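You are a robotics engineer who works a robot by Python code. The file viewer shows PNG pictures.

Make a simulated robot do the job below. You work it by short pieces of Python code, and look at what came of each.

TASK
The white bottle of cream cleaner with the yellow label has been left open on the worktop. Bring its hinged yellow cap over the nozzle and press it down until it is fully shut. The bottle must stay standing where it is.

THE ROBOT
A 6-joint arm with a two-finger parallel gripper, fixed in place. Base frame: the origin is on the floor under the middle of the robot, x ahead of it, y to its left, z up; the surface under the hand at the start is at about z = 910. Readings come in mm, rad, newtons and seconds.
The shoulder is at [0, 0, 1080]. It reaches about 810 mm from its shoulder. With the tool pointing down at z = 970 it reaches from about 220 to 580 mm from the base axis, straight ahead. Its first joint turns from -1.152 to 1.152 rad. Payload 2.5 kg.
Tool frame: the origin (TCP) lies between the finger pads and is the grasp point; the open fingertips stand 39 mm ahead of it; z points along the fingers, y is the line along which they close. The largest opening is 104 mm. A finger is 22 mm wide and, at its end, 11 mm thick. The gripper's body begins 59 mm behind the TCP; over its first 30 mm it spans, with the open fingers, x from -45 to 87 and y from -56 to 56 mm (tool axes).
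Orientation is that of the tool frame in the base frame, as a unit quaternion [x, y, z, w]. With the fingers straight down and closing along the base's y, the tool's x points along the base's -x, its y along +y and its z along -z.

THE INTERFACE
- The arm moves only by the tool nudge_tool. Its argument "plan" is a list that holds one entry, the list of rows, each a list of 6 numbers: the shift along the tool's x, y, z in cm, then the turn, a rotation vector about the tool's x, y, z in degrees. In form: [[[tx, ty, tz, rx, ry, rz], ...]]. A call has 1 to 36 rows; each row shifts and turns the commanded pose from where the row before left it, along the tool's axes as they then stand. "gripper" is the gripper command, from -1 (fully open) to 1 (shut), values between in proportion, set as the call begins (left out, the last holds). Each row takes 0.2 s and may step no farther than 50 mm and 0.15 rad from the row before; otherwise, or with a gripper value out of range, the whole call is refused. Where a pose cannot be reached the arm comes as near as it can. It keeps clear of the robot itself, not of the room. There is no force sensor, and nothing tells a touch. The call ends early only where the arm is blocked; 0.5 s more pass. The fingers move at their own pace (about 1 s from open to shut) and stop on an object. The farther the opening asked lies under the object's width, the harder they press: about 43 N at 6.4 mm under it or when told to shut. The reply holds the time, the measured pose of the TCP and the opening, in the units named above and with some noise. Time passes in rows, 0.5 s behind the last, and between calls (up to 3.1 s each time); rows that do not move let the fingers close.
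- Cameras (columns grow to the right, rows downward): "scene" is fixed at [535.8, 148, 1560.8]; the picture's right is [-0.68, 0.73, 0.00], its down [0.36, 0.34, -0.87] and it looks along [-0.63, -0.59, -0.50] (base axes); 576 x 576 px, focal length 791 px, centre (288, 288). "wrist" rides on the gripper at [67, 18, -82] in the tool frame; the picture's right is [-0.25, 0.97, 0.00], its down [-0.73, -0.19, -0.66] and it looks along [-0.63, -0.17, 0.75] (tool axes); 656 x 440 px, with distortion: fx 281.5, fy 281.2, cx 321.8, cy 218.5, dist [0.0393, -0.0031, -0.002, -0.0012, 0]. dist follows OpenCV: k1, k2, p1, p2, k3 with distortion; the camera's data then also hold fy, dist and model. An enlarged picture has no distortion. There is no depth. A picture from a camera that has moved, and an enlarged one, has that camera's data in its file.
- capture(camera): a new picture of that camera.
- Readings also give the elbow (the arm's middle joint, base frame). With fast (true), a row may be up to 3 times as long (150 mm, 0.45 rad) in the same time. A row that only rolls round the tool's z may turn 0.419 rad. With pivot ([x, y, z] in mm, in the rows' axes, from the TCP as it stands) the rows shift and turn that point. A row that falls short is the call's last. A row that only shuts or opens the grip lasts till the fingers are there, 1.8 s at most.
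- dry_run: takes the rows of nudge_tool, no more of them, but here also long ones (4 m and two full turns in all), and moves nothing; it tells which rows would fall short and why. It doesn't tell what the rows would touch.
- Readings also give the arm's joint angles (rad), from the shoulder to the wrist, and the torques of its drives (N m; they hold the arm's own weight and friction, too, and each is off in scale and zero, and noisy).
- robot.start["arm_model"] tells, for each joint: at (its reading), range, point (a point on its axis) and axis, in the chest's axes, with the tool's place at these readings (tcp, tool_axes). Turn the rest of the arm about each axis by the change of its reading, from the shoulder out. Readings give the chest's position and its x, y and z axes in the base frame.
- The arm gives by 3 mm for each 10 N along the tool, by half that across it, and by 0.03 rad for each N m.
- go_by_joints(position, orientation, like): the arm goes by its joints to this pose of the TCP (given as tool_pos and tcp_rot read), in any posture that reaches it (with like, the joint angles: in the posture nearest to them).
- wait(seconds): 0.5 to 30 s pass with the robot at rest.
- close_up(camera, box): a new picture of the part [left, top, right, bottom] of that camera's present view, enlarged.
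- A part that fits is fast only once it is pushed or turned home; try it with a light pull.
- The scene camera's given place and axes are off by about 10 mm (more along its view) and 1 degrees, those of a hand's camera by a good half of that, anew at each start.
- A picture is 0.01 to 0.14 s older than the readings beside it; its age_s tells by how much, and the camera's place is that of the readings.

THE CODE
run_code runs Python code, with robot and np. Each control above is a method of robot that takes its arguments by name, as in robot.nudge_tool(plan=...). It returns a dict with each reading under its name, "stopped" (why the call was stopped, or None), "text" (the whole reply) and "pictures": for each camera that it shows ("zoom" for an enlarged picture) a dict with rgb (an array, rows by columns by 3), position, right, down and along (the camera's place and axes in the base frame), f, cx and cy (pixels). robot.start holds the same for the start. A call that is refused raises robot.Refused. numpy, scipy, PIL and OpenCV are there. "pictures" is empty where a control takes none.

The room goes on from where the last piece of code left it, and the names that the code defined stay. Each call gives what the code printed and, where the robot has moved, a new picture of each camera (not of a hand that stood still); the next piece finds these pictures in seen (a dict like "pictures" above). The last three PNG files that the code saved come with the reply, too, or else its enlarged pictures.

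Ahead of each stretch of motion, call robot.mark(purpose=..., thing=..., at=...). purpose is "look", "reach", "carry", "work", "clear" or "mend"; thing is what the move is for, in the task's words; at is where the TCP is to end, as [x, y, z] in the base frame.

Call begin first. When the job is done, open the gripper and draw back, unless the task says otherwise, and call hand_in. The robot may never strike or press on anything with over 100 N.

Request:
begin()

```text
The code runs in /workdir/runs/start0.
t: 0.0
tool_pos: [181.7, -227.6, 1268.5]
tcp_rot: [0.0, 1.0, 0.0, 0.001]
gripper_width: 103.9
joint angles: [0.899, 0.003, 0.0, 1.415, -0.737, 2.135, -1.635]
joint torques: [-0.12, -5.42, -0.06, -4.4, -0.03, -0.09, -0.08]
elbow: [21.0, -22.0, 1409.9]
chest position: [-0.9, 0.4, 1079.4]
chest axes: [[1.0, 0.0004, 0.0], [-0.0004, 1.0, 0.0], [0.0, 0.0, 1.0]]
at 0 s; pictures: scene, wrist
```

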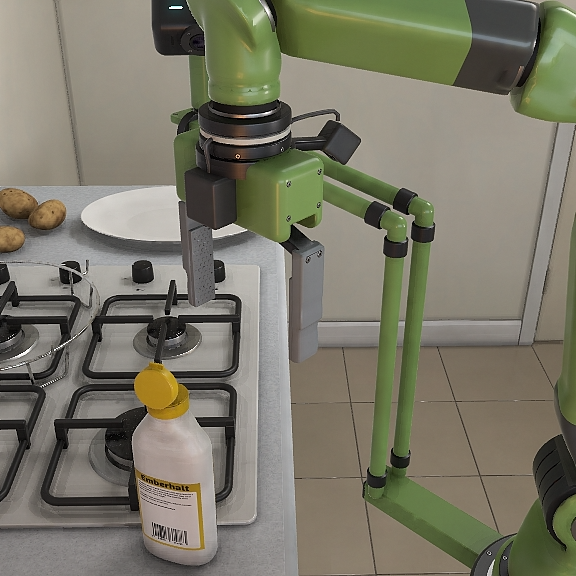

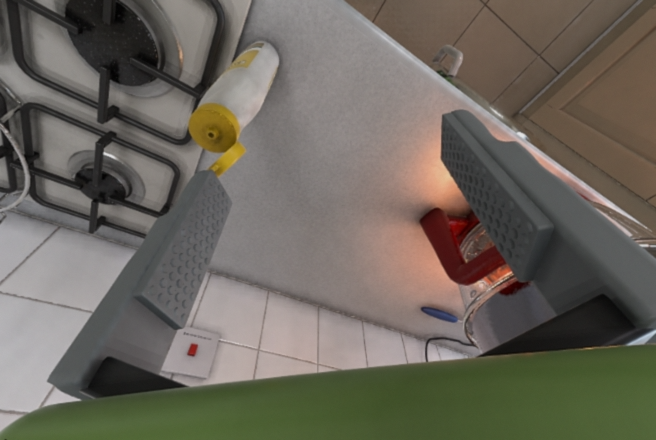

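```python
import json
from PIL import Image
print(robot.start.keys())
print(robot.start['arm_model'])
for k,v in robot.start['pictures'].items():
    print(k,{a:b for a,b in v.items() if a!='rgb'})
r=robot.close_up(camera='scene',box=[110,340,230,460])
z1=r['pictures']['zoom']; print({a:b for a,b in z1.items() if a!='rgb'}, z1['rgb'].shape)
r=robot.close_up(camera='scene',box=[60,340,296,576])
z2=r['pictures']['zoom']; print({a:b for a,b in z2.items() if a!='rgb'})
r=robot.close_up(camera='wrist',box=[160,80,280,190])
z3=r['pictures']['zoom']; print({a:b for a,b in z3.items() if a!='rgb'}, z3['rgb'].shape)
```

```text
dict_keys(['stopped', 'text', 't', 'tool_pos', 'tcp_rot', 'gripper_width', 'joint angles', 'joint torques', 'elbow', 'chest position', 'chest axes', 'pictures', 'arm_model'])
{'at': [0.89902, 0.00297, 0.0, 1.41599, -0.73653, 2.13384, -1.63502], 'range': [[-1.11701, 1.11701], [-1.46608, 2.05949], [0.0, 0.0], [0.03491, 2.56563], [-2.86234, 2.86234], [-2.86234, 2.86234], [-3.00197, 3.00197]], 'point': [[0.0, 0.0, -115.0], [0.0, 0.0, 0.0], [0.2, -0.2, 99.0], [17.6, -22.2, 329.9], [68.2, -85.8, 370.0], [181.2, -227.9, 397.8], [181.2, -227.9, 333.8]], 'axis': [[0.0, 0.0, -1.0], [0.7827, 0.6224, 0.0], [0.0, 0.0, 0.0], [0.7827, 0.6224, 0.0], [0.6152, -0.7737, 0.1513], [0.8646, -0.0566, -0.4993], [0.001, -0.0008, -1.0]], 'slides': [False, False, False, False, False, False, False], 'tcp': [181.4, -228.0, 189.3], 'tool_axes': [[-1.0, 0.0008, -0.001], [0.0008, 1.0, -0.0008], [0.001, -0.0008, -1.0]]}
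scene {'position': array([ 535.8,  148. , 1560.8]), 'right': array([-0.6829,  0.7305,  0.    ]), 'down': array([ 0.3618,  0.3382, -0.8687]), 'along': array([-0.6346, -0.5933, -0.4953]), 'f': 791.3, 'cx': 288.0, 'cy': 288.0, 'age_s': 0.07}
wrist {'position': array([ 113.9, -210.4, 1350.7]), 'right': array([ 2.518e-01,  9.678e-01, -1.000e-04]), 'down': array([ 0.7293, -0.1897,  0.6574]), 'along': array([ 0.6362, -0.1656, -0.7536]), 'f': 281.5, 'cx': 321.8, 'cy': 218.5, 'fy': 281.2, 'dist': array([ 0.0393, -0.0031, -0.002 , -0.0012,  0.    ]), 'model': 'radial', 'age_s': 0.022}
{'position': array([ 535.8,  148. , 1560.8]), 'right': array([-0.6829,  0.7305,  0.    ]), 'down': array([ 0.3618,  0.3382, -0.8687]), 'along': array([-0.6346, -0.5933, -0.4953]), 'f': 3798.1, 'cx': 854.4, 'cy': -249.6, 'age_s': 0.07} (576, 576, 3)
{'position': array([ 535.8,  148. , 1560.8]), 'right': array([-0.6829,  0.7305,  0.    ]), 'down': array([ 0.3618,  0.3382, -0.8687]), 'along': array([-0.6346, -0.5933, -0.4953]), 'f': 1931.2, 'cx': 556.5, 'cy': -126.9, 'age_s': 0.07}
{'position': array([ 113.9, -210.4, 1350.7]), 'right': array([ 2.518e-01,  9.678e-01, -1.000e-04]), 'down': array([ 0.7293, -0.1897,  0.6574]), 'along': array([ 0.6362, -0.1656, -0.7536]), 'f': 1147.1, 'cx': 736.6, 'cy': 557.3, 'age_s': 0.022} (444, 656, 3)
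at 0 s; pictures: 002_zoom.png, 003_zoom.png, 004_zoom.png
```

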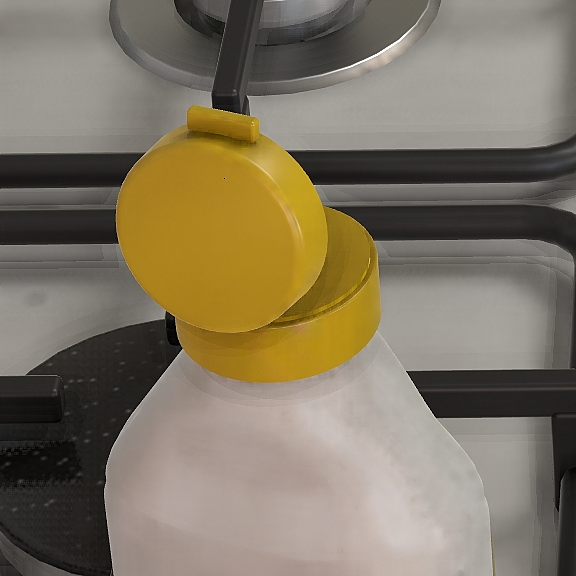

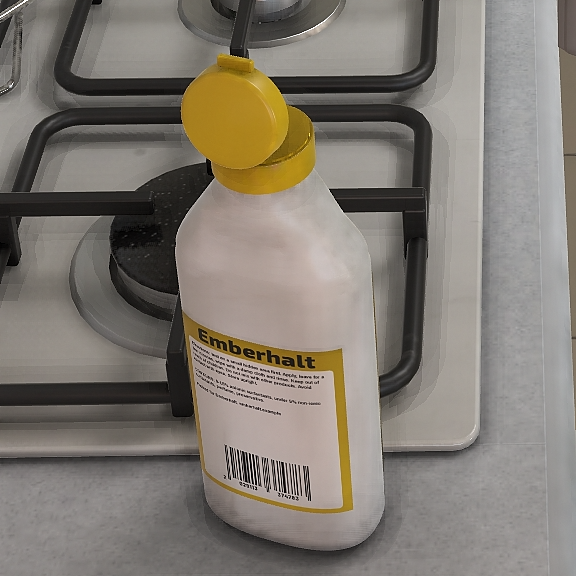

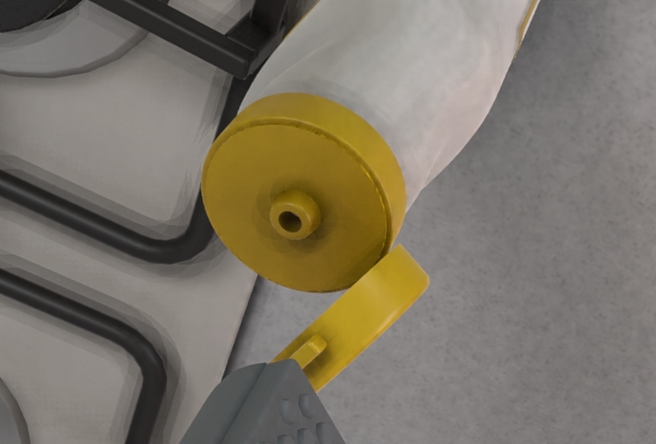

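```python
import cv2
def ray(c,u,v):
    if 'dist' in c and c.get('dist') is not None and np.any(c['dist']):
        K=np.array([[c['f'],0,c['cx']],[0,c.get('fy',c['f']),c['cy']],[0,0,1]])
        p=cv2.undistortPoints(np.array([[[u,v]]],float),K,np.array(c['dist']))[0,0]
    else: p=[(u-c['cx'])/c['f'],(v-c['cy'])/c['f']]
    d=np.array(c['along'])+p[0]*np.array(c['right'])+p[1]*np.array(c['down'])
    return np.array(c['position'],float),d/np.linalg.norm(d)
def tri(*rs):
    A=np.zeros((3,3));b=np.zeros(3)
    for o,d in rs:
        M=np.eye(3)-np.outer(d,d);A+=M;b+=M@o
    p=np.linalg.solve(A,b)
    return p,[np.linalg.norm(np.cross(p-o,d)) for o,d in rs]
def onz(r,z):
    o,d=r;return o+d*(z-o[2])/d[2]
def proj(c,P):
    P=np.atleast_2d(P)-np.array(c['position'])
    x=P@np.array(c['right']);y=P@np.array(c['down']);z=P@np.array(c['along'])
    if 'dist' in c and c.get('dist') is not None and np.any(c['dist']):
        K=np.array([[c['f'],0,c['cx']],[0,c.get('fy',c['f']),c['cy']],[0,0,1]])
        return cv2.projectPoints(np.c_[x,y,z],np.zeros(3),np.zeros(3),K,np.array(c['dist']))[0][:,0]
    return np.c_[c['cx']+c['f']*x/z,c['cy']+c['f']*y/z]
print('collar top',tri(ray(z1,277,262),ray(z3,296,207)))
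print('tab',tri(ray(z1,223,120),ray(z3,298,360)))
print('base',onz(ray(z2,292,520),910), onz(ray(z2,325,550),910),onz(ray(z2,210,505),910))
r=robot.close_up(camera='wrist',box=[150,20,330,200])
z4=r['pictures']['zoom']
r=robot.close_up(camera='scene',box=[120,345,215,440])
z5=r['pictures']['zoom']
```

```text
collar top (array([ 189.83569335, -325.26203977, 1121.35164487]), [np.float64(0.34350332581793125), np.float64(0.34350332581796333)])
tab (array([ 203.21443399, -318.77716922, 1163.8994607 ]), [np.float64(0.04305326640822917), np.float64(0.04305326640820494)])
base [ 188.27586364 -332.10799946  910.        ] [ 189.21748389 -309.57476783  910.        ] [ 207.12934345 -364.35149398  910.        ]
at 0 s; pictures: 005_zoom.png, 006_zoom.png
```

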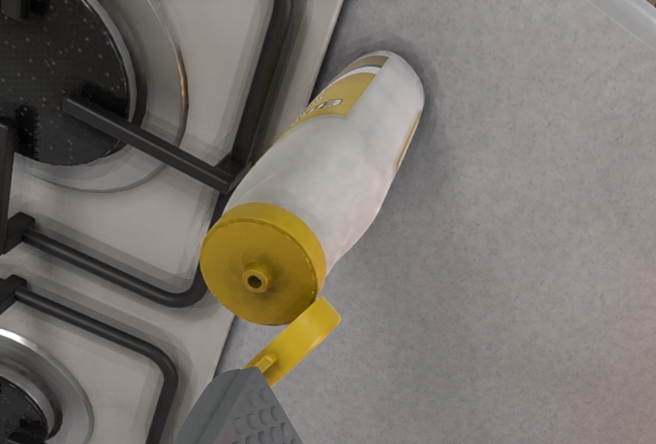

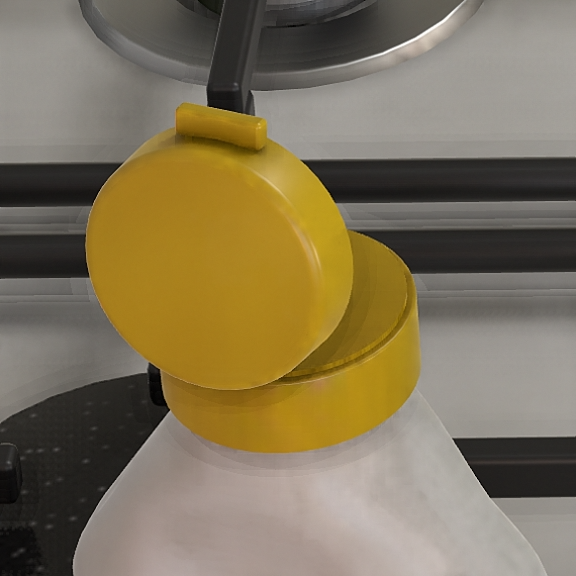

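```python
from scipy.optimize import least_squares
from scipy import ndimage as ndi
r=robot.close_up(camera='wrist',box=[175,90,265,190]); z6=r['pictures']['zoom']
def ymask(c):
    hsv=cv2.cvtColor(c['rgb'].astype(np.uint8),cv2.COLOR_RGB2HSV)
    m=(hsv[...,1]>130)&(hsv[...,0]>15)&(hsv[...,0]<35)&(hsv[...,2]>50)
    m=ndi.binary_opening(m,iterations=1); m=ndi.binary_closing(m,iterations=2)
    l,n=ndi.label(m); 
    s=ndi.sum(m,l,range(1,n+1))
    return ndi.binary_fill_holes(np.isin(l,1+np.where(s>0.2*s.max())[0]))
m5=ymask(z5); m6=ymask(z6)
print(z6['rgb'].shape)
def show(c,m):
    im=c['rgb'].copy()
    e=m^ndi.binary_erosion(m); im[e]=[255,0,0]; return im
Image.fromarray(show(z5,m5)).save('a.png');Image.fromarray(show(z6,m6)).resize((z6['rgb'].shape[1]*2,z6['rgb'].shape[0]*2)).save('b.png')
```

```text
(444, 656, 3)
at 0 s; pictures: a.png, b.png
```

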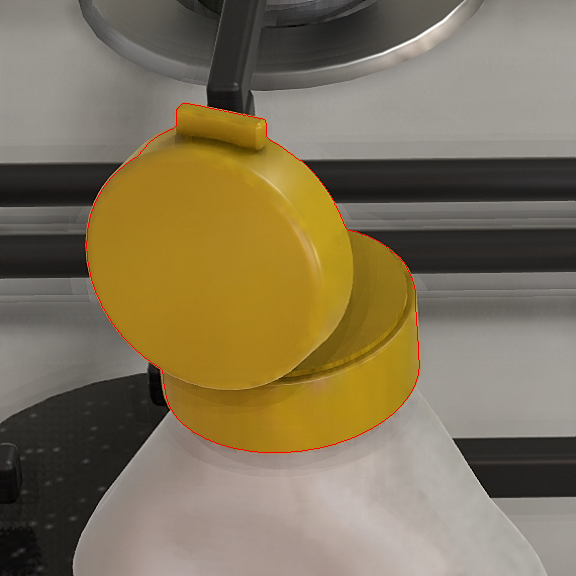

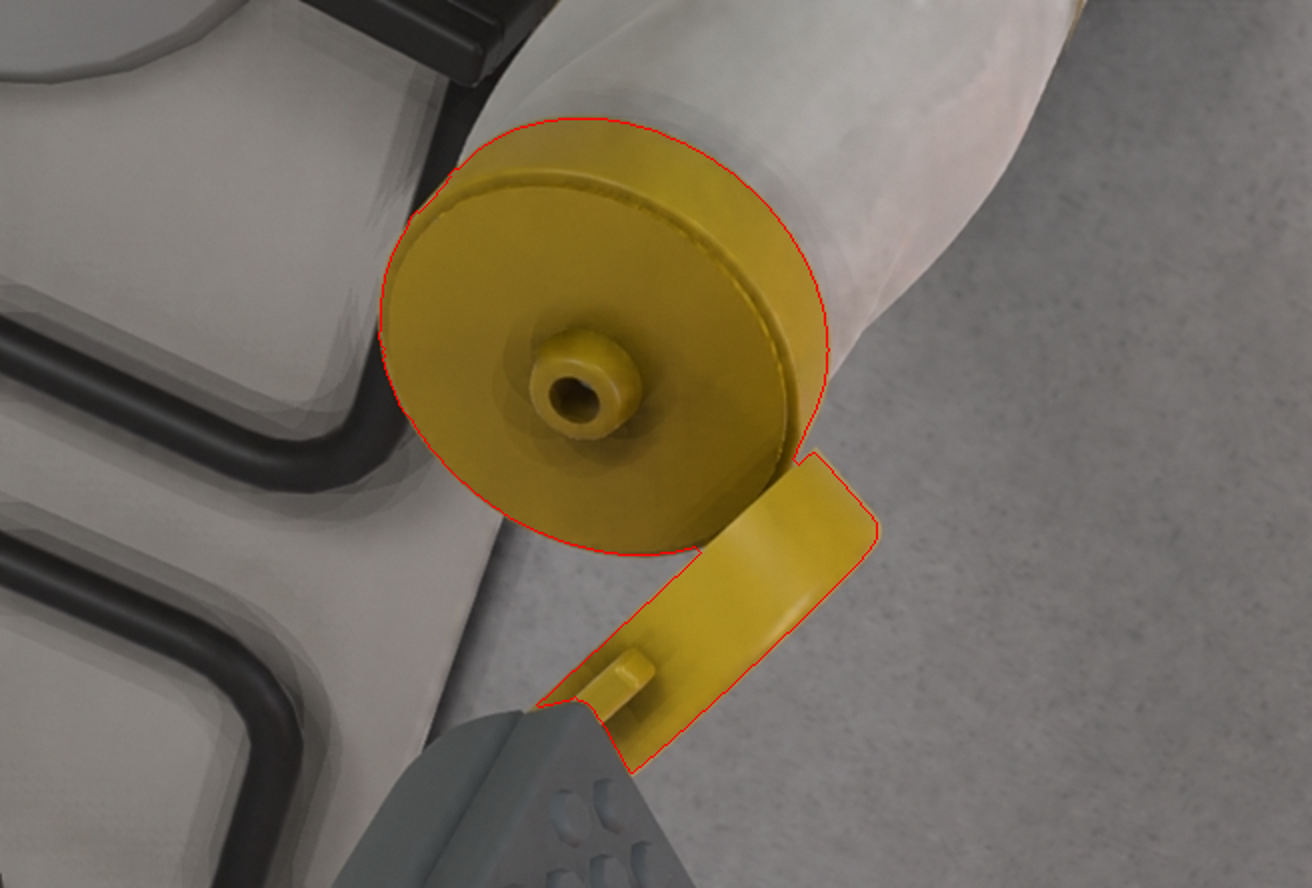

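```python
from scipy.spatial import ConvexHull
ang=np.linspace(0,2*np.pi,72,endpoint=False)
def circ(c,a,b,R): return c+R*np.outer(np.cos(ang),a)+R*np.outer(np.sin(ang),b)
Z=np.array([0,0,1.])
def model(p):
    cx,cy,zt,R,hc,psi,th,t,h,dz,Rl,tw,tl,t0,t1=p[:15]
    C=np.array([cx,cy,zt]); u=np.array([np.cos(psi),np.sin(psi),0]); w=np.cross(Z,u)
    col=np.r_[circ(C,u,w,R),circ(C-hc*Z,u,w,R)]
    H=C+h*u+dz*Z
    e=-u*np.cos(th)+Z*np.sin(th); n=Z*np.cos(th)+u*np.sin(th)
    L=H+h*e
    lid=np.r_[circ(L,e,w,Rl),circ(L+(t-1)*n,e,w,Rl),circ(L+t*n,e,w,Rl-1)]
    tab=np.array([L+a*e+b*w+c_*n for a in (Rl-2,Rl+tl) for b in(-tw,tw) for c_ in (t0,t1)])
    return col,lid,tab
def sd(pts,poly):
    hq=ConvexHull(poly).equations
    return (pts@hq[:,:2].T+hq[:,2]).max(1)
def edge(m,step=4):
    cs,_=cv2.findContours(m.astype(np.uint8),cv2.RETR_EXTERNAL,cv2.CHAIN_APPROX_NONE)
    return np.concatenate([c[:,0] for c in cs])[::step].astype(float)+0.5
e5=edge(m5); e6=edge(m6,3)
e6=e6[~((e6[:,1]>346)&(e6[:,0]<318)&(e6[:,1]>346+ (e6[:,0]-292)*1.3-8))]
# inner edges
top6=np.array([[460,185],[530,170],[600,177],[670,205],[730,257],[775,325],[796,400]])/2
face5=np.array([[300,225],[322,280],[318,320],[240,160],[190,146]],float)
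rim5=np.array([[352,290],[340,325],[300,365],[230,390],[190,383]],float)
tab6=np.array([[637,648],[655,675],[600,678],[620,705]])/2
def res(p,verbose=False):
    col,lid,tab=model(p)
    c5=dict(z5);c5['position']=z5['position']+p[15]*z5['down']+p[16]*z5['right']
    out=[]
    for c,e in ((c5,e5),(z6,e6)):
        d=np.minimum.reduce([sd(e,proj(c,x)) for x in (col,lid,tab)])
        out.append(d+0.5)
    out.append(3*sd(top6,proj(z6,col[:72])))
    out.append(3*sd(rim5,proj(c5,lid)))
    out.append(2*sd(tab6,proj(z6,tab)))
    out.append([p[15]/3,p[16]/1,(p[3]-p[10])*3,(p[8]-p[3])*2,p[9]*1,(p[13]-2)*1,(p[14]-p[13]-3)*1])
    return np.concatenate(out)
p0=np.array([190,-325,1121,20,14,0.6,1.7,9,20,0,20,7,3,2,5,0,0])
s=least_squares(res,p0,loss='soft_l1',f_scale=1.5)
P=s.x
print(dict(zip('cx,cy,zt,R,hc,psi,th,t,h,dz,Rl,tw,tl,t0,t1,a,b'.split(','),np.round(P,3))),np.std(s.fun),np.degrees(P[5:7]))
def overlay(c,p,name,sc=1,off=None):
    im=cv2.resize(c['rgb'].copy(),None,fx=sc,fy=sc)
    for x,colr in zip(model(p),[(255,0,0),(0,0,255),(0,255,0)]):
        for q in proj(c,x): cv2.circle(im,tuple(np.round(q*sc).astype(int).tolist()),1,colr,-1)
    Image.fromarray(im).save(name)
c5=dict(z5);c5['position']=z5['position']+P[15]*z5['down']+P[16]*z5['right']
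overlay(c5,P,'a.png');overlay(z6,P,'b.png',2)
```

```text
{'cx': np.float64(189.841), 'cy': np.float64(-324.455), 'zt': np.float64(1123.491), 'R': np.float64(19.162), 'hc': np.float64(13.209), 'psi': np.float64(0.468), 'th': np.float64(1.366), 't': np.float64(9.252), 'h': np.float64(19.456), 'dz': np.float64(2.455), 'Rl': np.float64(18.84), 'tw': np.float64(6.537), 'tl': np.float64(3.238), 't0': np.float64(2.129), 't1': np.float64(4.535), 'a': np.float64(-1.718), 'b': np.float64(0.528)} 1.1094772241858384 [26.82669912 78.26879174]
at 0 s; pictures: a.png, b.png
```

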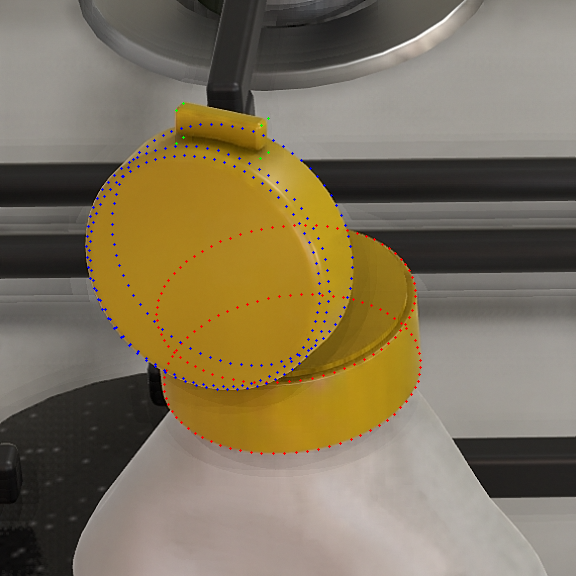

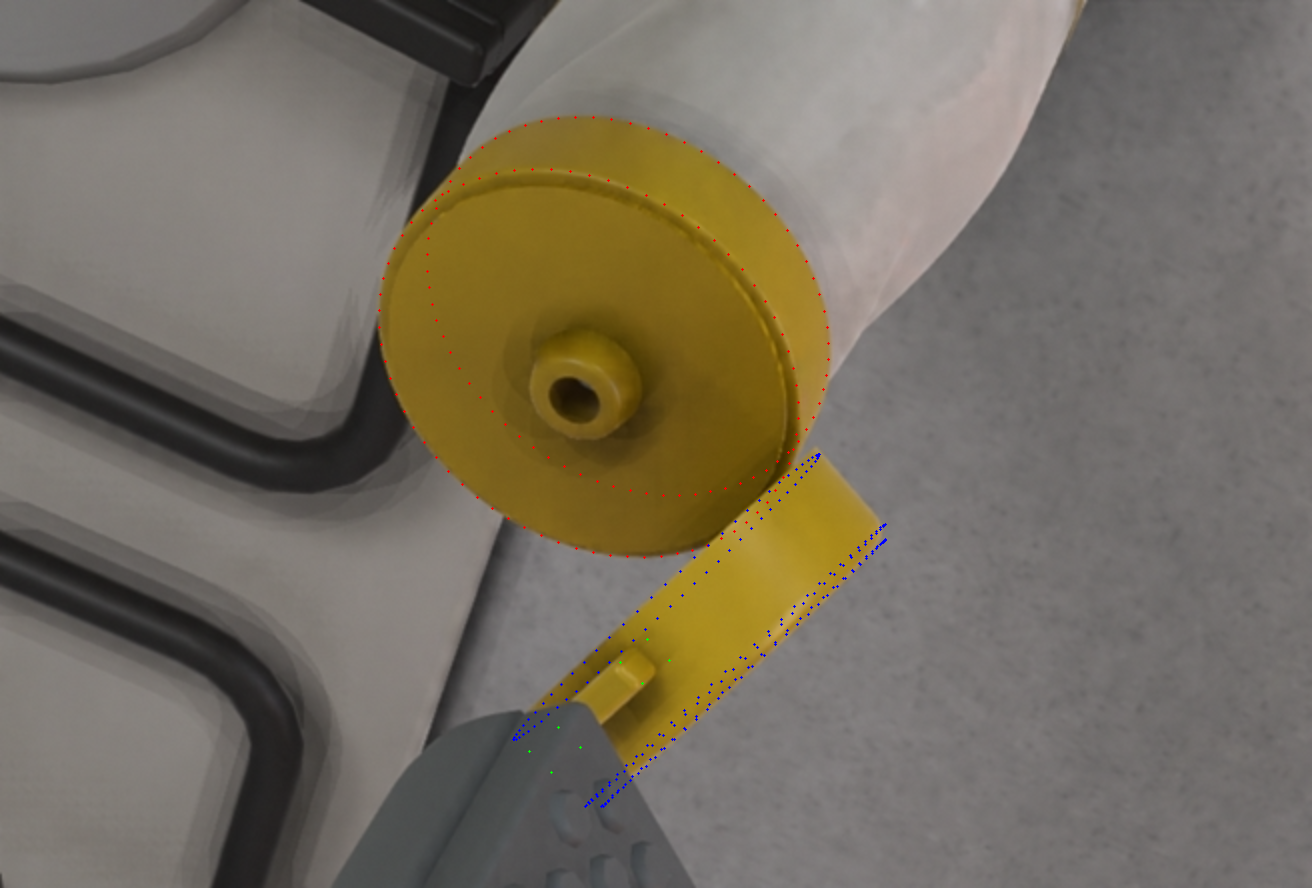

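```python
from scipy.spatial.transform import Rotation as Rot
r=robot.close_up(camera='scene',box=[165,190,345,370]); z7=r['pictures']['zoom']
T0=np.array(r['tool_pos']);R0=Rot.from_quat(r['tcp_rot']).as_matrix()
im=cv2.resize(z7['rgb'].copy(),None,fx=2,fy=2)
for sy in(-1,1):
    for y in (52,63):
        for x in(-11,11):
            q=proj(z7,T0+R0@np.array([x,sy*y,39]))[0]
            cv2.circle(im,tuple(np.round(q*2).astype(int).tolist()),3,(255,0,0),-1)
Image.fromarray(im).save('a.png')
r=robot.close_up(camera='scene',box=[0,0,576,576])
print(r['text'])
```

```text
Traceback (most recent call last):
  File "code5", line 4, in <module>
    T0=np.array(r['tool_pos']);R0=Rot.from_quat(r['tcp_rot']).as_matrix()
                ~^^^^^^^^^^^^
KeyError: 'tool_pos'
at 0 s; pictures: 008_zoom.png
```

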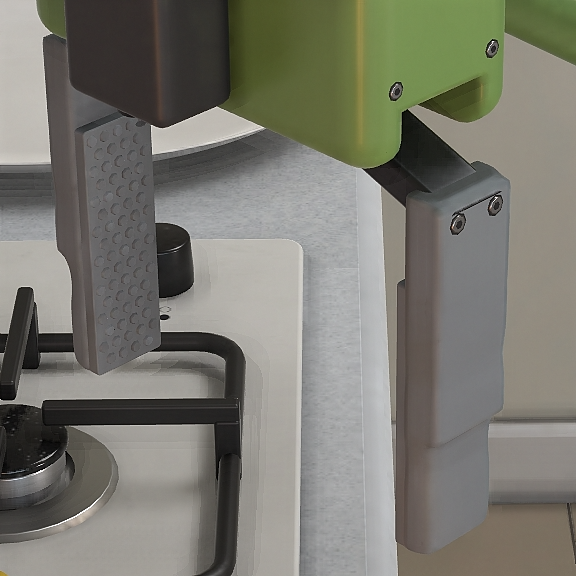

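```python
T0=np.array(robot.start['tool_pos']);R0=Rot.from_quat(robot.start['tcp_rot']).as_matrix()
def tips(c,T,R,name,w=104,zt=39,sc=2):
    im=cv2.resize(c['rgb'].copy(),None,fx=sc,fy=sc)
    for sy in(-1,1):
        for y in (w/2,w/2+11):
            for x in(-11,11):
                q=proj(c,T+R@np.array([x,sy*y,zt]))[0]
                cv2.circle(im,tuple(np.round(q*sc).astype(int).tolist()),3,(255,0,0),-1)
    Image.fromarray(im).save(name)
tips(z7,T0,R0,'a.png')
tips(robot.start['pictures']['wrist'],T0,R0,'b.png')
```

```text
at 0 s; pictures: a.png, b.png
```

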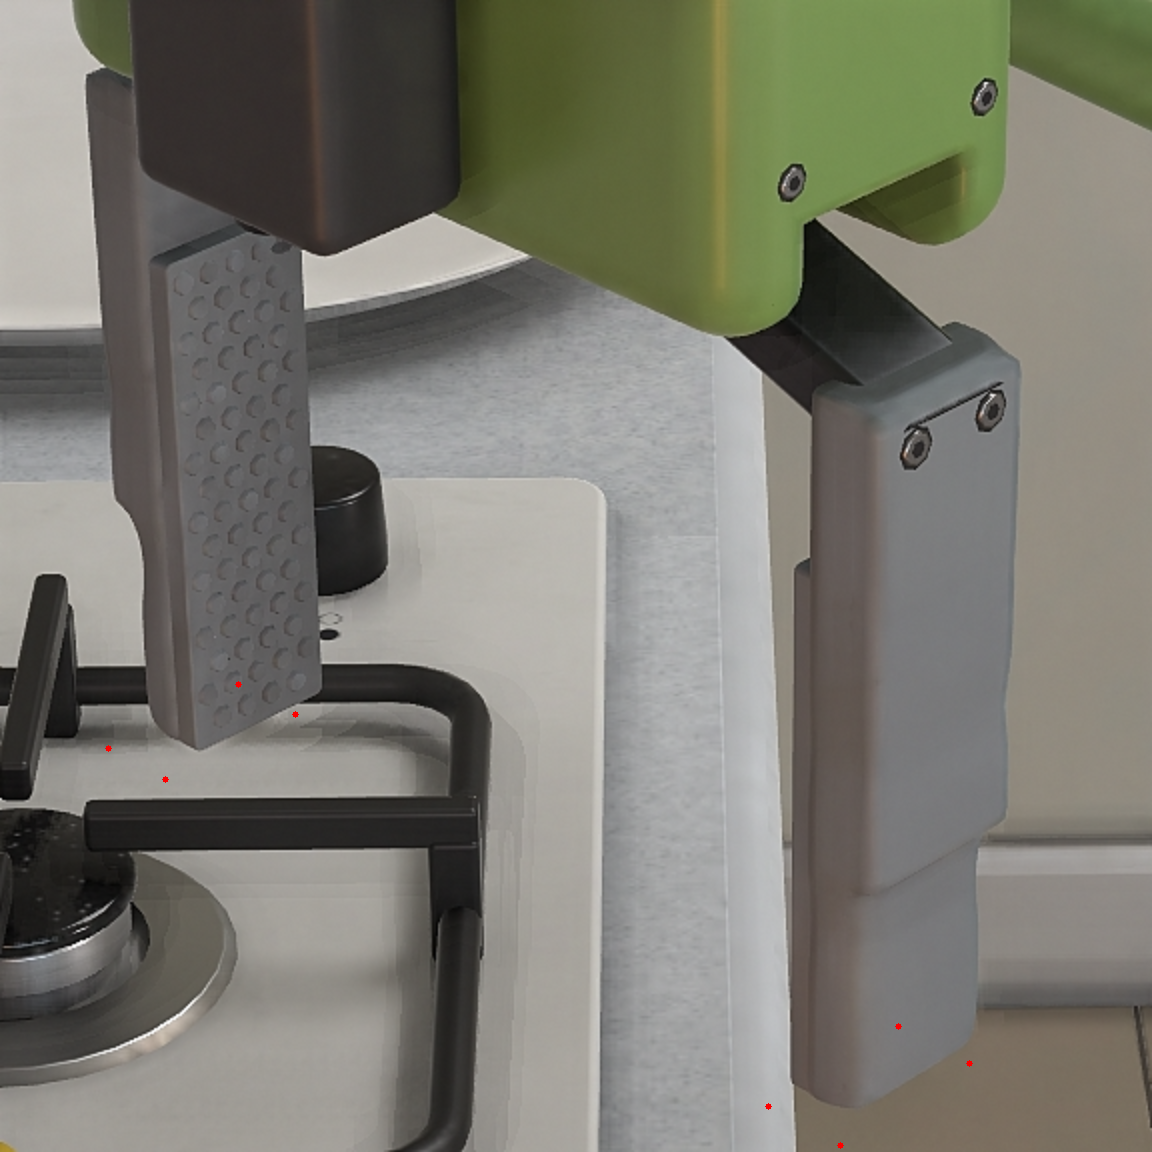

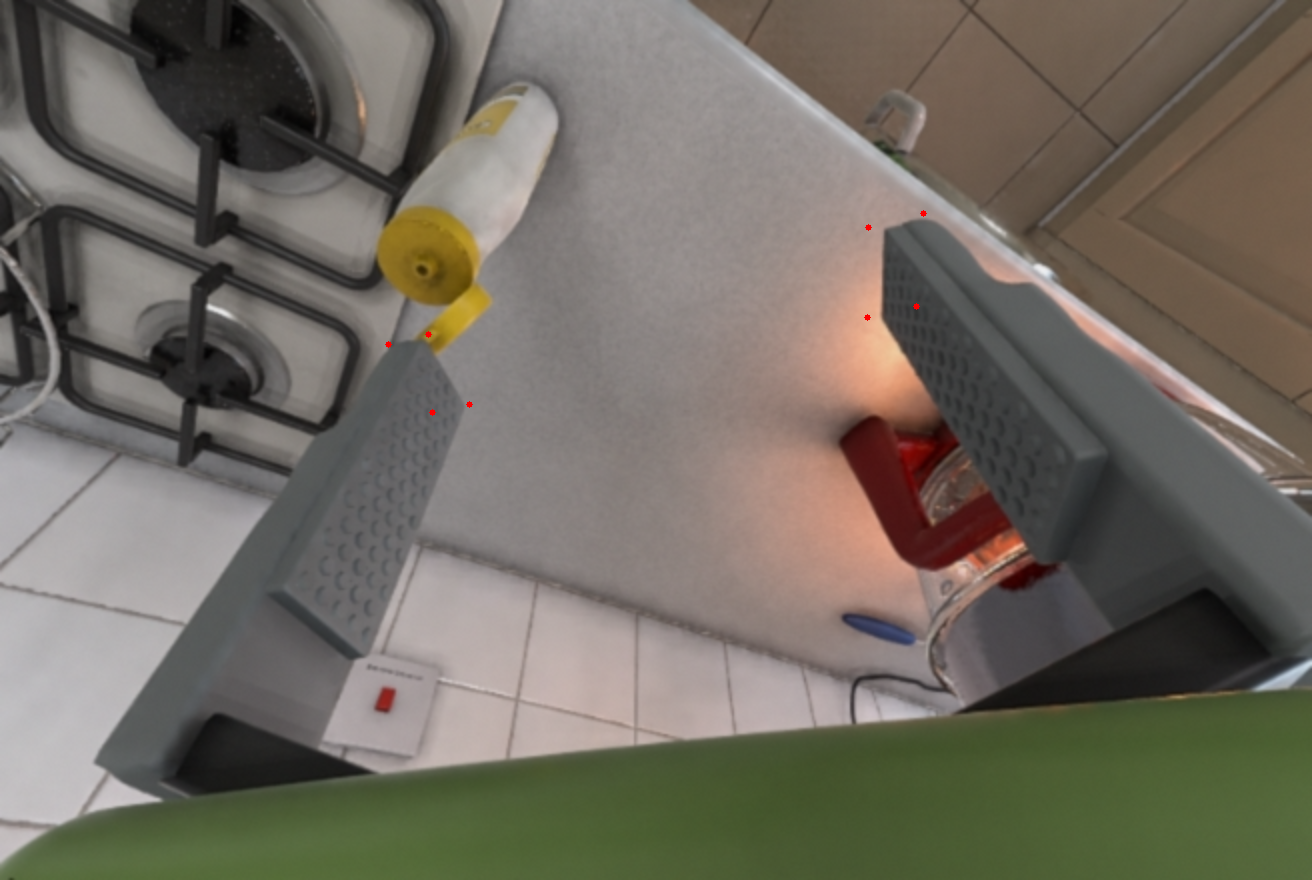

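```python
from scipy.spatial.transform import Slerp
cmdT=T0.copy(); cmdR=Rot.from_quat([0,1,0,0])
def rows_for(poses):
    T,R=cmdT.copy(),cmdR; rows=[]
    for t,r in poses:
        d=R.inv().apply(np.array(t)-T)/10; rv=np.degrees((R.inv()*r).as_rotvec())
        rows.append([float(x) for x in np.r_[d,rv]]); T,R=np.array(t,float),r
    return rows,T,R
def line(T1,R1,n,Ta=None,Ra=None):
    Ta=cmdT if Ta is None else Ta; Ra=cmdR if Ra is None else Ra
    sl=Slerp([0,1],Rot.concatenate([Ra,R1])); out=[]
    for i in range(1,n+1):
        s=i/n; s=0.5*s+0.5*(3*s*s-2*s**3)
        out.append((Ta+(np.array(T1)-Ta)*s,sl(s)))
    return out
def go(poses,**k):
    global cmdT,cmdR
    rows,T,R=rows_for(poses)
    r=robot.nudge_tool(plan=[rows],**k)
    cmdT,cmdR=T,R
    print(r['text']); print('cmd',cmdT.round(1),cmdR.as_quat().round(4))
    return r
psi=P[5]; u=np.array([np.cos(psi),np.sin(psi),0]); C=P[:3].copy()
Rw=Rot.from_euler('z',psi)*Rot.from_quat([0,1,0,0])
T1=C+44*u; T1[2]=1235
poses=line(T1,Rw,7)
full=poses+[(np.r_[(C)[:2],1170],Rw)]
print(robot.dry_run(plan=[rows_for(full)[0]])['text'])
robot.mark(purpose='reach',thing='hinged yellow cap of the cream cleaner bottle',at=[float(x) for x in T1])
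r1=go(poses,gripper=1)
```

```text
every row is in reach
t: 1.9
tool_pos: [229.3, -305.6, 1235.4]
tcp_rot: [-0.231, 0.973, 0.002, 0.0]
gripper_width: 0.0
joint angles: [0.929, 0.276, 0.0, 1.196, -0.693, 2.061, -2.089]
joint torques: [-0.21, -8.65, -0.14, -4.22, 0.06, -0.18, -0.03]
elbow: [70.6, -95.6, 1391.3]
joints allow a turn about the tool's z of: [5.061, -0.873]
chest position: [-0.9, 0.4, 1079.4]
chest axes: [[1.0, 0.0, 0.0], [0.0, 1.0, 0.0], [0.0, 0.0, 1.0]]
cmd [ 229.1 -304.6 1235. ] [-0.232   0.9727  0.      0.    ]
at 2 s; pictures: scene, wrist
```

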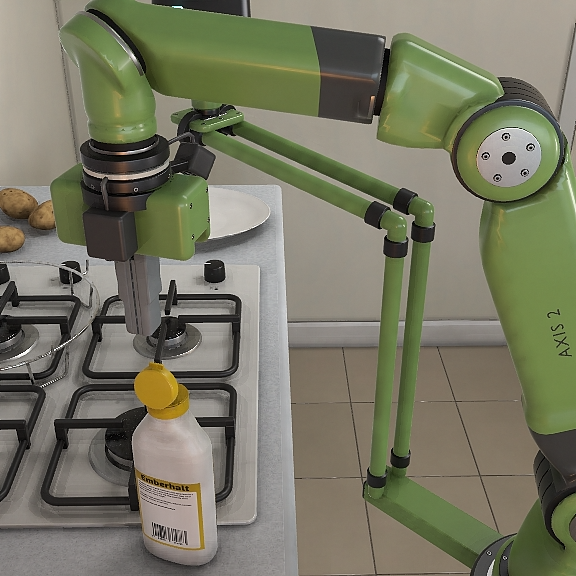

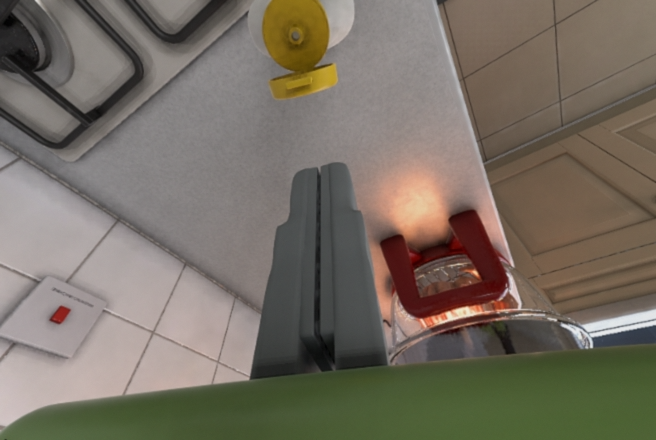

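```python
T1m=np.array(r1['tool_pos']);R1m=Rot.from_quat(r1['tcp_rot']).as_matrix()
w1=seen['wrist']
z8=robot.close_up(camera='scene',box=[100,290,220,410])['pictures']['zoom']
z9=robot.close_up(camera='wrist',box=[240,0,370,110])['pictures']['zoom']
z10=robot.close_up(camera='wrist',box=[260,140,380,230])['pictures']['zoom']
tips(z8,T1m,R1m,'a.png',w=0)
overlay(z9,P,'b.png',2)
tips(z10,T1m,R1m,'c.png',w=0)
for z in (z8,z9,z10): print({a:b for a,b in z.items() if a!='rgb'})
```

```text
{'position': array([ 535.8,  148. , 1560.8]), 'right': array([-0.6829,  0.7305,  0.    ]), 'down': array([ 0.3618,  0.3382, -0.8687]), 'along': array([-0.6346, -0.5933, -0.4953]), 'f': 3798.1, 'cx': 902.4, 'cy': -9.6, 'age_s': 0.115}
{'position': array([ 161.7, -319.2, 1316.9]), 'right': array([-0.2082,  0.9781,  0.0039]), 'down': array([0.7382, 0.1544, 0.6566]), 'along': array([ 0.6416,  0.1396, -0.7543]), 'f': 1180.9, 'cx': 397.0, 'cy': 893.8, 'age_s': 0.034}
{'position': array([ 161.7, -319.2, 1316.9]), 'right': array([-0.2082,  0.9781,  0.0039]), 'down': array([0.7382, 0.1544, 0.6566]), 'along': array([ 0.6416,  0.1396, -0.7543]), 'f': 1391.7, 'cx': 336.6, 'cy': 386.5, 'age_s': 0.034}
at 2 s; pictures: a.png, b.png, c.png
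```

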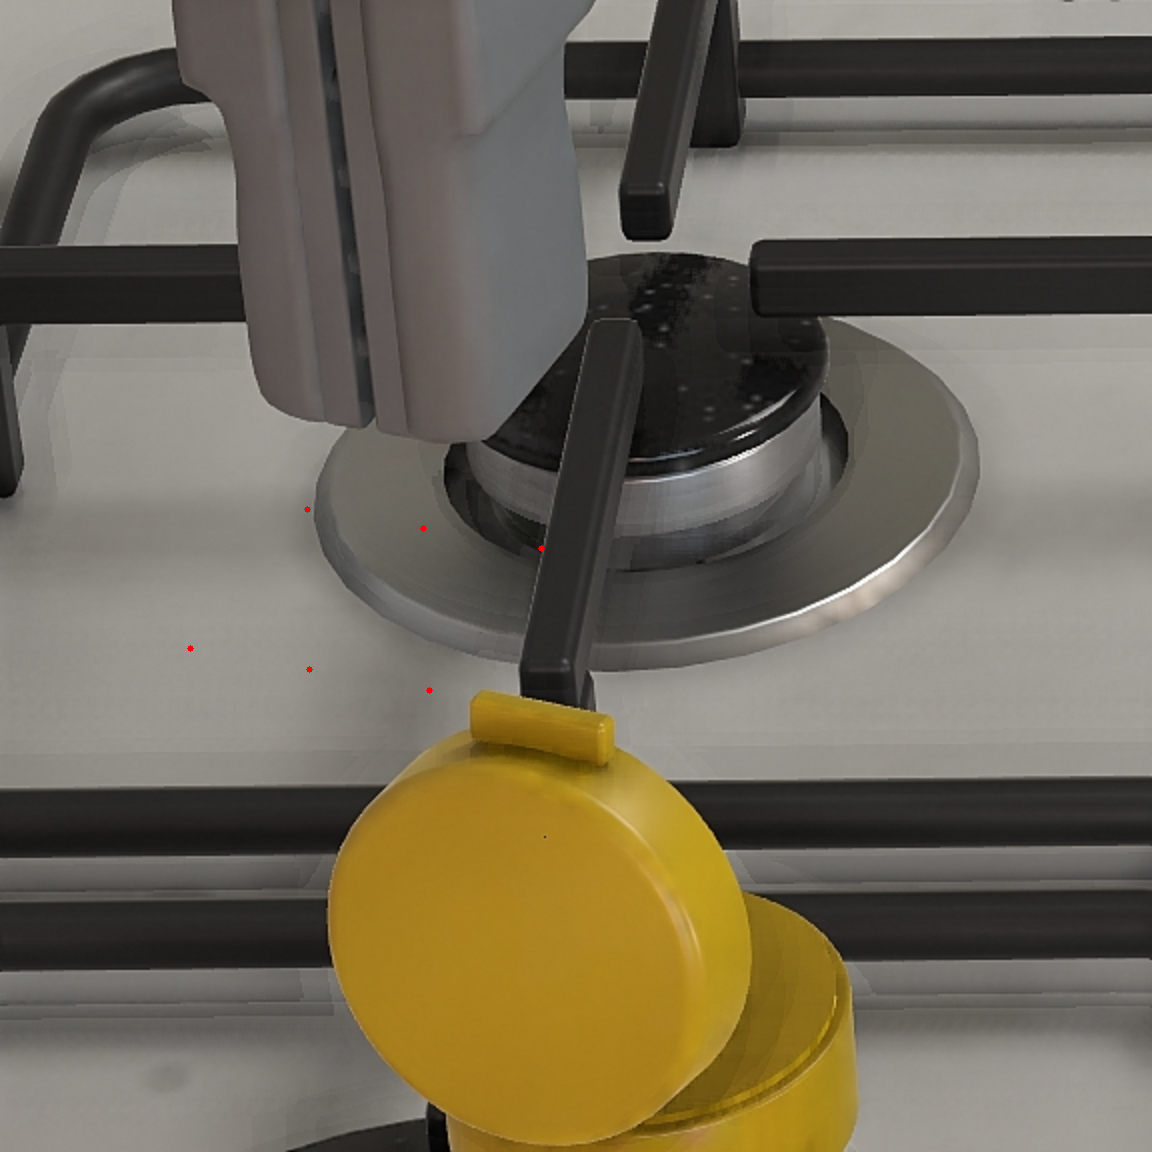

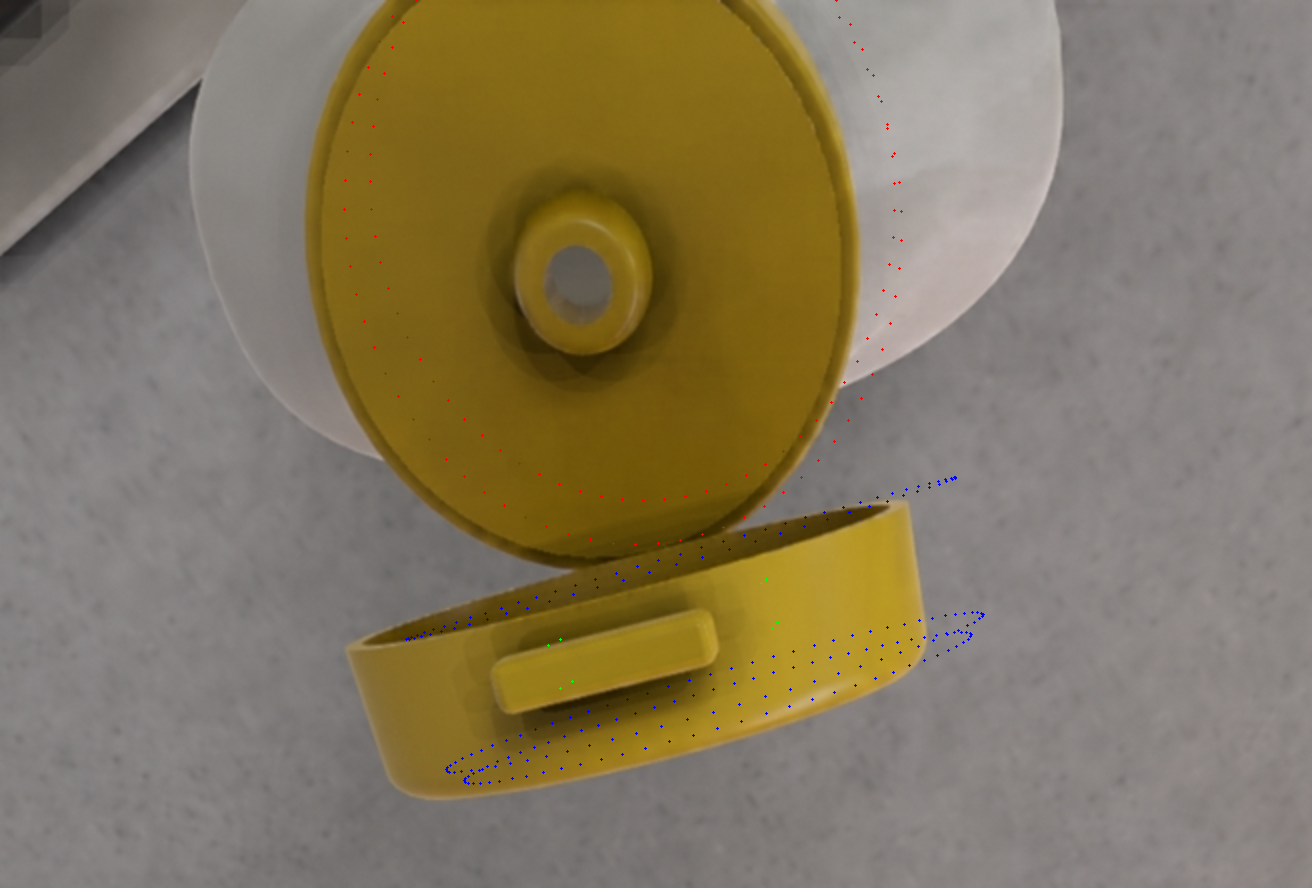

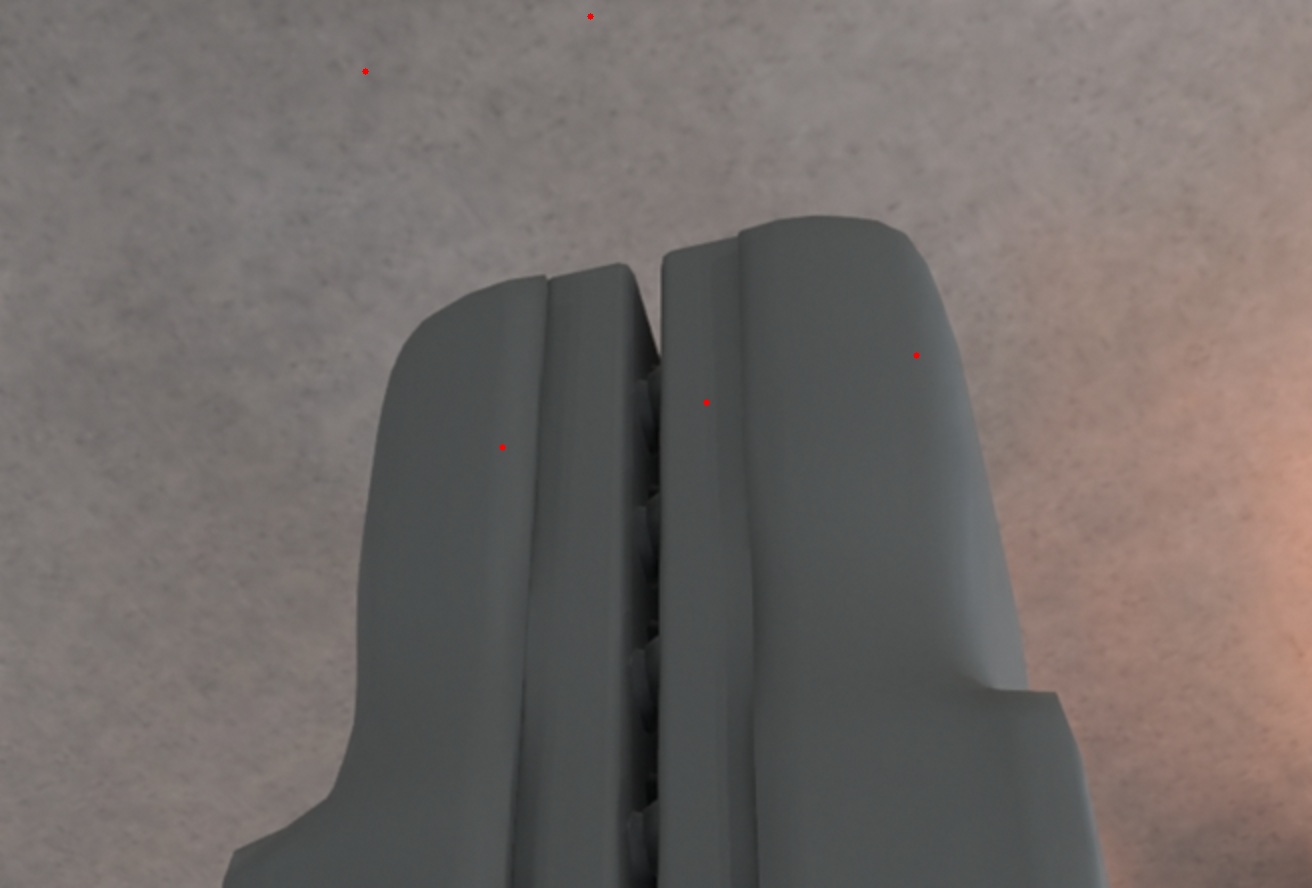

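```python
m9=ymask(z9); e9=edge(m9,4); e9=e9[e9[:,1]>3]
w0=robot.start['pictures']['wrist']
def adj(c,dp,dr,Rt=None):
    c=dict(c)
    if Rt is not None: dp=Rt@dp; dr=Rt@dr
    Rr=Rot.from_rotvec(np.radians(dr))
    c['position']=np.array(c['position'])+dp
    for k in('right','down','along'): c[k]=Rr.apply(np.array(c[k]))
    return c
tab9=np.array([[492,668],[505,712],[716,655],[708,610],[600,630],[610,690]])/2
def res2(x):
    p=x[:15]; sp,sr,wp,wr=x[15:18],x[18:21],x[21:24],x[24:27]; ztip,hw=x[27],x[28]; d1=x[29:32]; r1_=x[32:35]
    S=lambda c:adj(c,sp,sr); W0=lambda c:adj(c,wp,wr,R0); W1=lambda c:adj(adj(c,wp,wr,R1m),d1,r1_)
    col,lid,tab=model(p); out=[]
    for c,e in ((S(z5),e5),(W0(z6),e6),(W1(z9),e9)):
        d=np.minimum.reduce([sd(e,proj(c,x_)) for x_ in (col,lid,tab)])
        out.append((d+0.5)/3)
    out.append(sd(top6,proj(W0(z6),col[:72])))
    out.append(sd(rim5,proj(S(z5),lid)))
    out.append(sd(tab6,proj(W0(z6),tab))/2)
    out.append(sd(tab9,proj(W1(z9),tab))/2)
    f0=lambda *a:T0+R0@np.array(a); f1=lambda *a:T1m+R1m@np.array(a)
    out.append((proj(S(z7),[f0(-hw,-52.5,39),f0(hw,-52.5,39),f0(-hw,52.5,39)])-np.array([[199,749],[321,692],[793,1083]])/2).ravel()/1.5)
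    out.append((proj(W0(w0),[f0(hw,-52.5,39),f0(-hw,-52.5,39),f0(hw,52.5,39),f0(-hw,52.5,39)])+0.5-np.array([[431,348],[463,402],[885,232],[883,316]])/2).ravel()/0.8)
    out.append((proj(S(z8),[f1(-hw,0,ztip)+d1])-np.array([[370,430]])/2).ravel()/2)
    out.append((proj(W1(z10),[f1(hw,0,ztip)+d1])-np.array([[645,258]])/2).ravel()/3)
    out+= [sp/8,sr/0.8,wp/4,wr/0.5,d1/0.5,r1_/0.15,[(p[3]-p[10])*3,(p[8]-p[3])*1,p[9]*0.5,(hw-10.5)*2]]
    return np.concatenate(out)
x0=np.r_[P[:15],np.zeros(12),19,10.5,np.zeros(6)]
s2=least_squares(res2,x0,loss='soft_l1',f_scale=1.5); X=s2.x
print(dict(zip('cx,cy,zt,R,hc,psi,th,t,h,dz,Rl,tw,tl,t0,t1'.split(','),np.round(X,2).tolist())),np.degrees(X[5:7]))
print('scene',X[15:21].round(2),'wrist',X[21:27].round(2),'tip',X[27:29].round(2),X[29:].round(2),np.std(s2.fun))
cov=np.linalg.inv(s2.jac.T@s2.jac); print('sd',np.sqrt(np.diag(cov))[[0,1,2,27]].round(2))
print(s2.fun[-40:-22].round(1))
S=lambda c:adj(c,X[15:18],X[18:21])
W=lambda c,R:adj(c,X[21:24],X[24:27],R)
overlay(adj(W(z9,R1m),X[29:32],X[32:35]),X,'a.png',2)
tips(S(z8),T1m,R1m,'b.png',w=0,zt=X[27])
print('base',[onz(ray(S(z2),*q),910).round(1) for q in [(325,550),(210,505),(384,505),(260,540)]])
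```

```text
{'cx': 193.7, 'cy': -328.18, 'zt': 1114.94, 'R': 19.62, 'hc': 13.38, 'psi': 0.45, 'th': 1.4, 't': 9.73, 'h': 18.09, 'dz': 3.76, 'Rl': 19.42, 'tw': 6.7, 'tl': 3.5, 't0': 2.06, 't1': 4.66} [25.69104593 80.07515881]
scene [ 7.01  3.97  7.63  0.57 -0.05  0.35] wrist [-0.32 -3.26  3.1  -0.29 -0.14 -0.62] tip [20.33  9.99] [-1.    0.75 -0.11 -0.15  0.07  0.02] 0.39788313755563304
sd [0.7  0.59 1.09 0.7 ]
[ 1.2  0.5 -0.6  0.4  2.5 -0.7 -0.2 -5.   3.2  1.4  0.3  1.1 -0.5  0.5
 -0.7 -0.1 -1.5 -0.2]
base [array([ 198.2, -303.1,  910. ]), array([ 216.8, -357.6,  910. ]), array([ 164.6, -303.1,  910. ]), array([ 213.9, -327.1,  910. ])]
at 2 s; pictures: a.png, b.png
```

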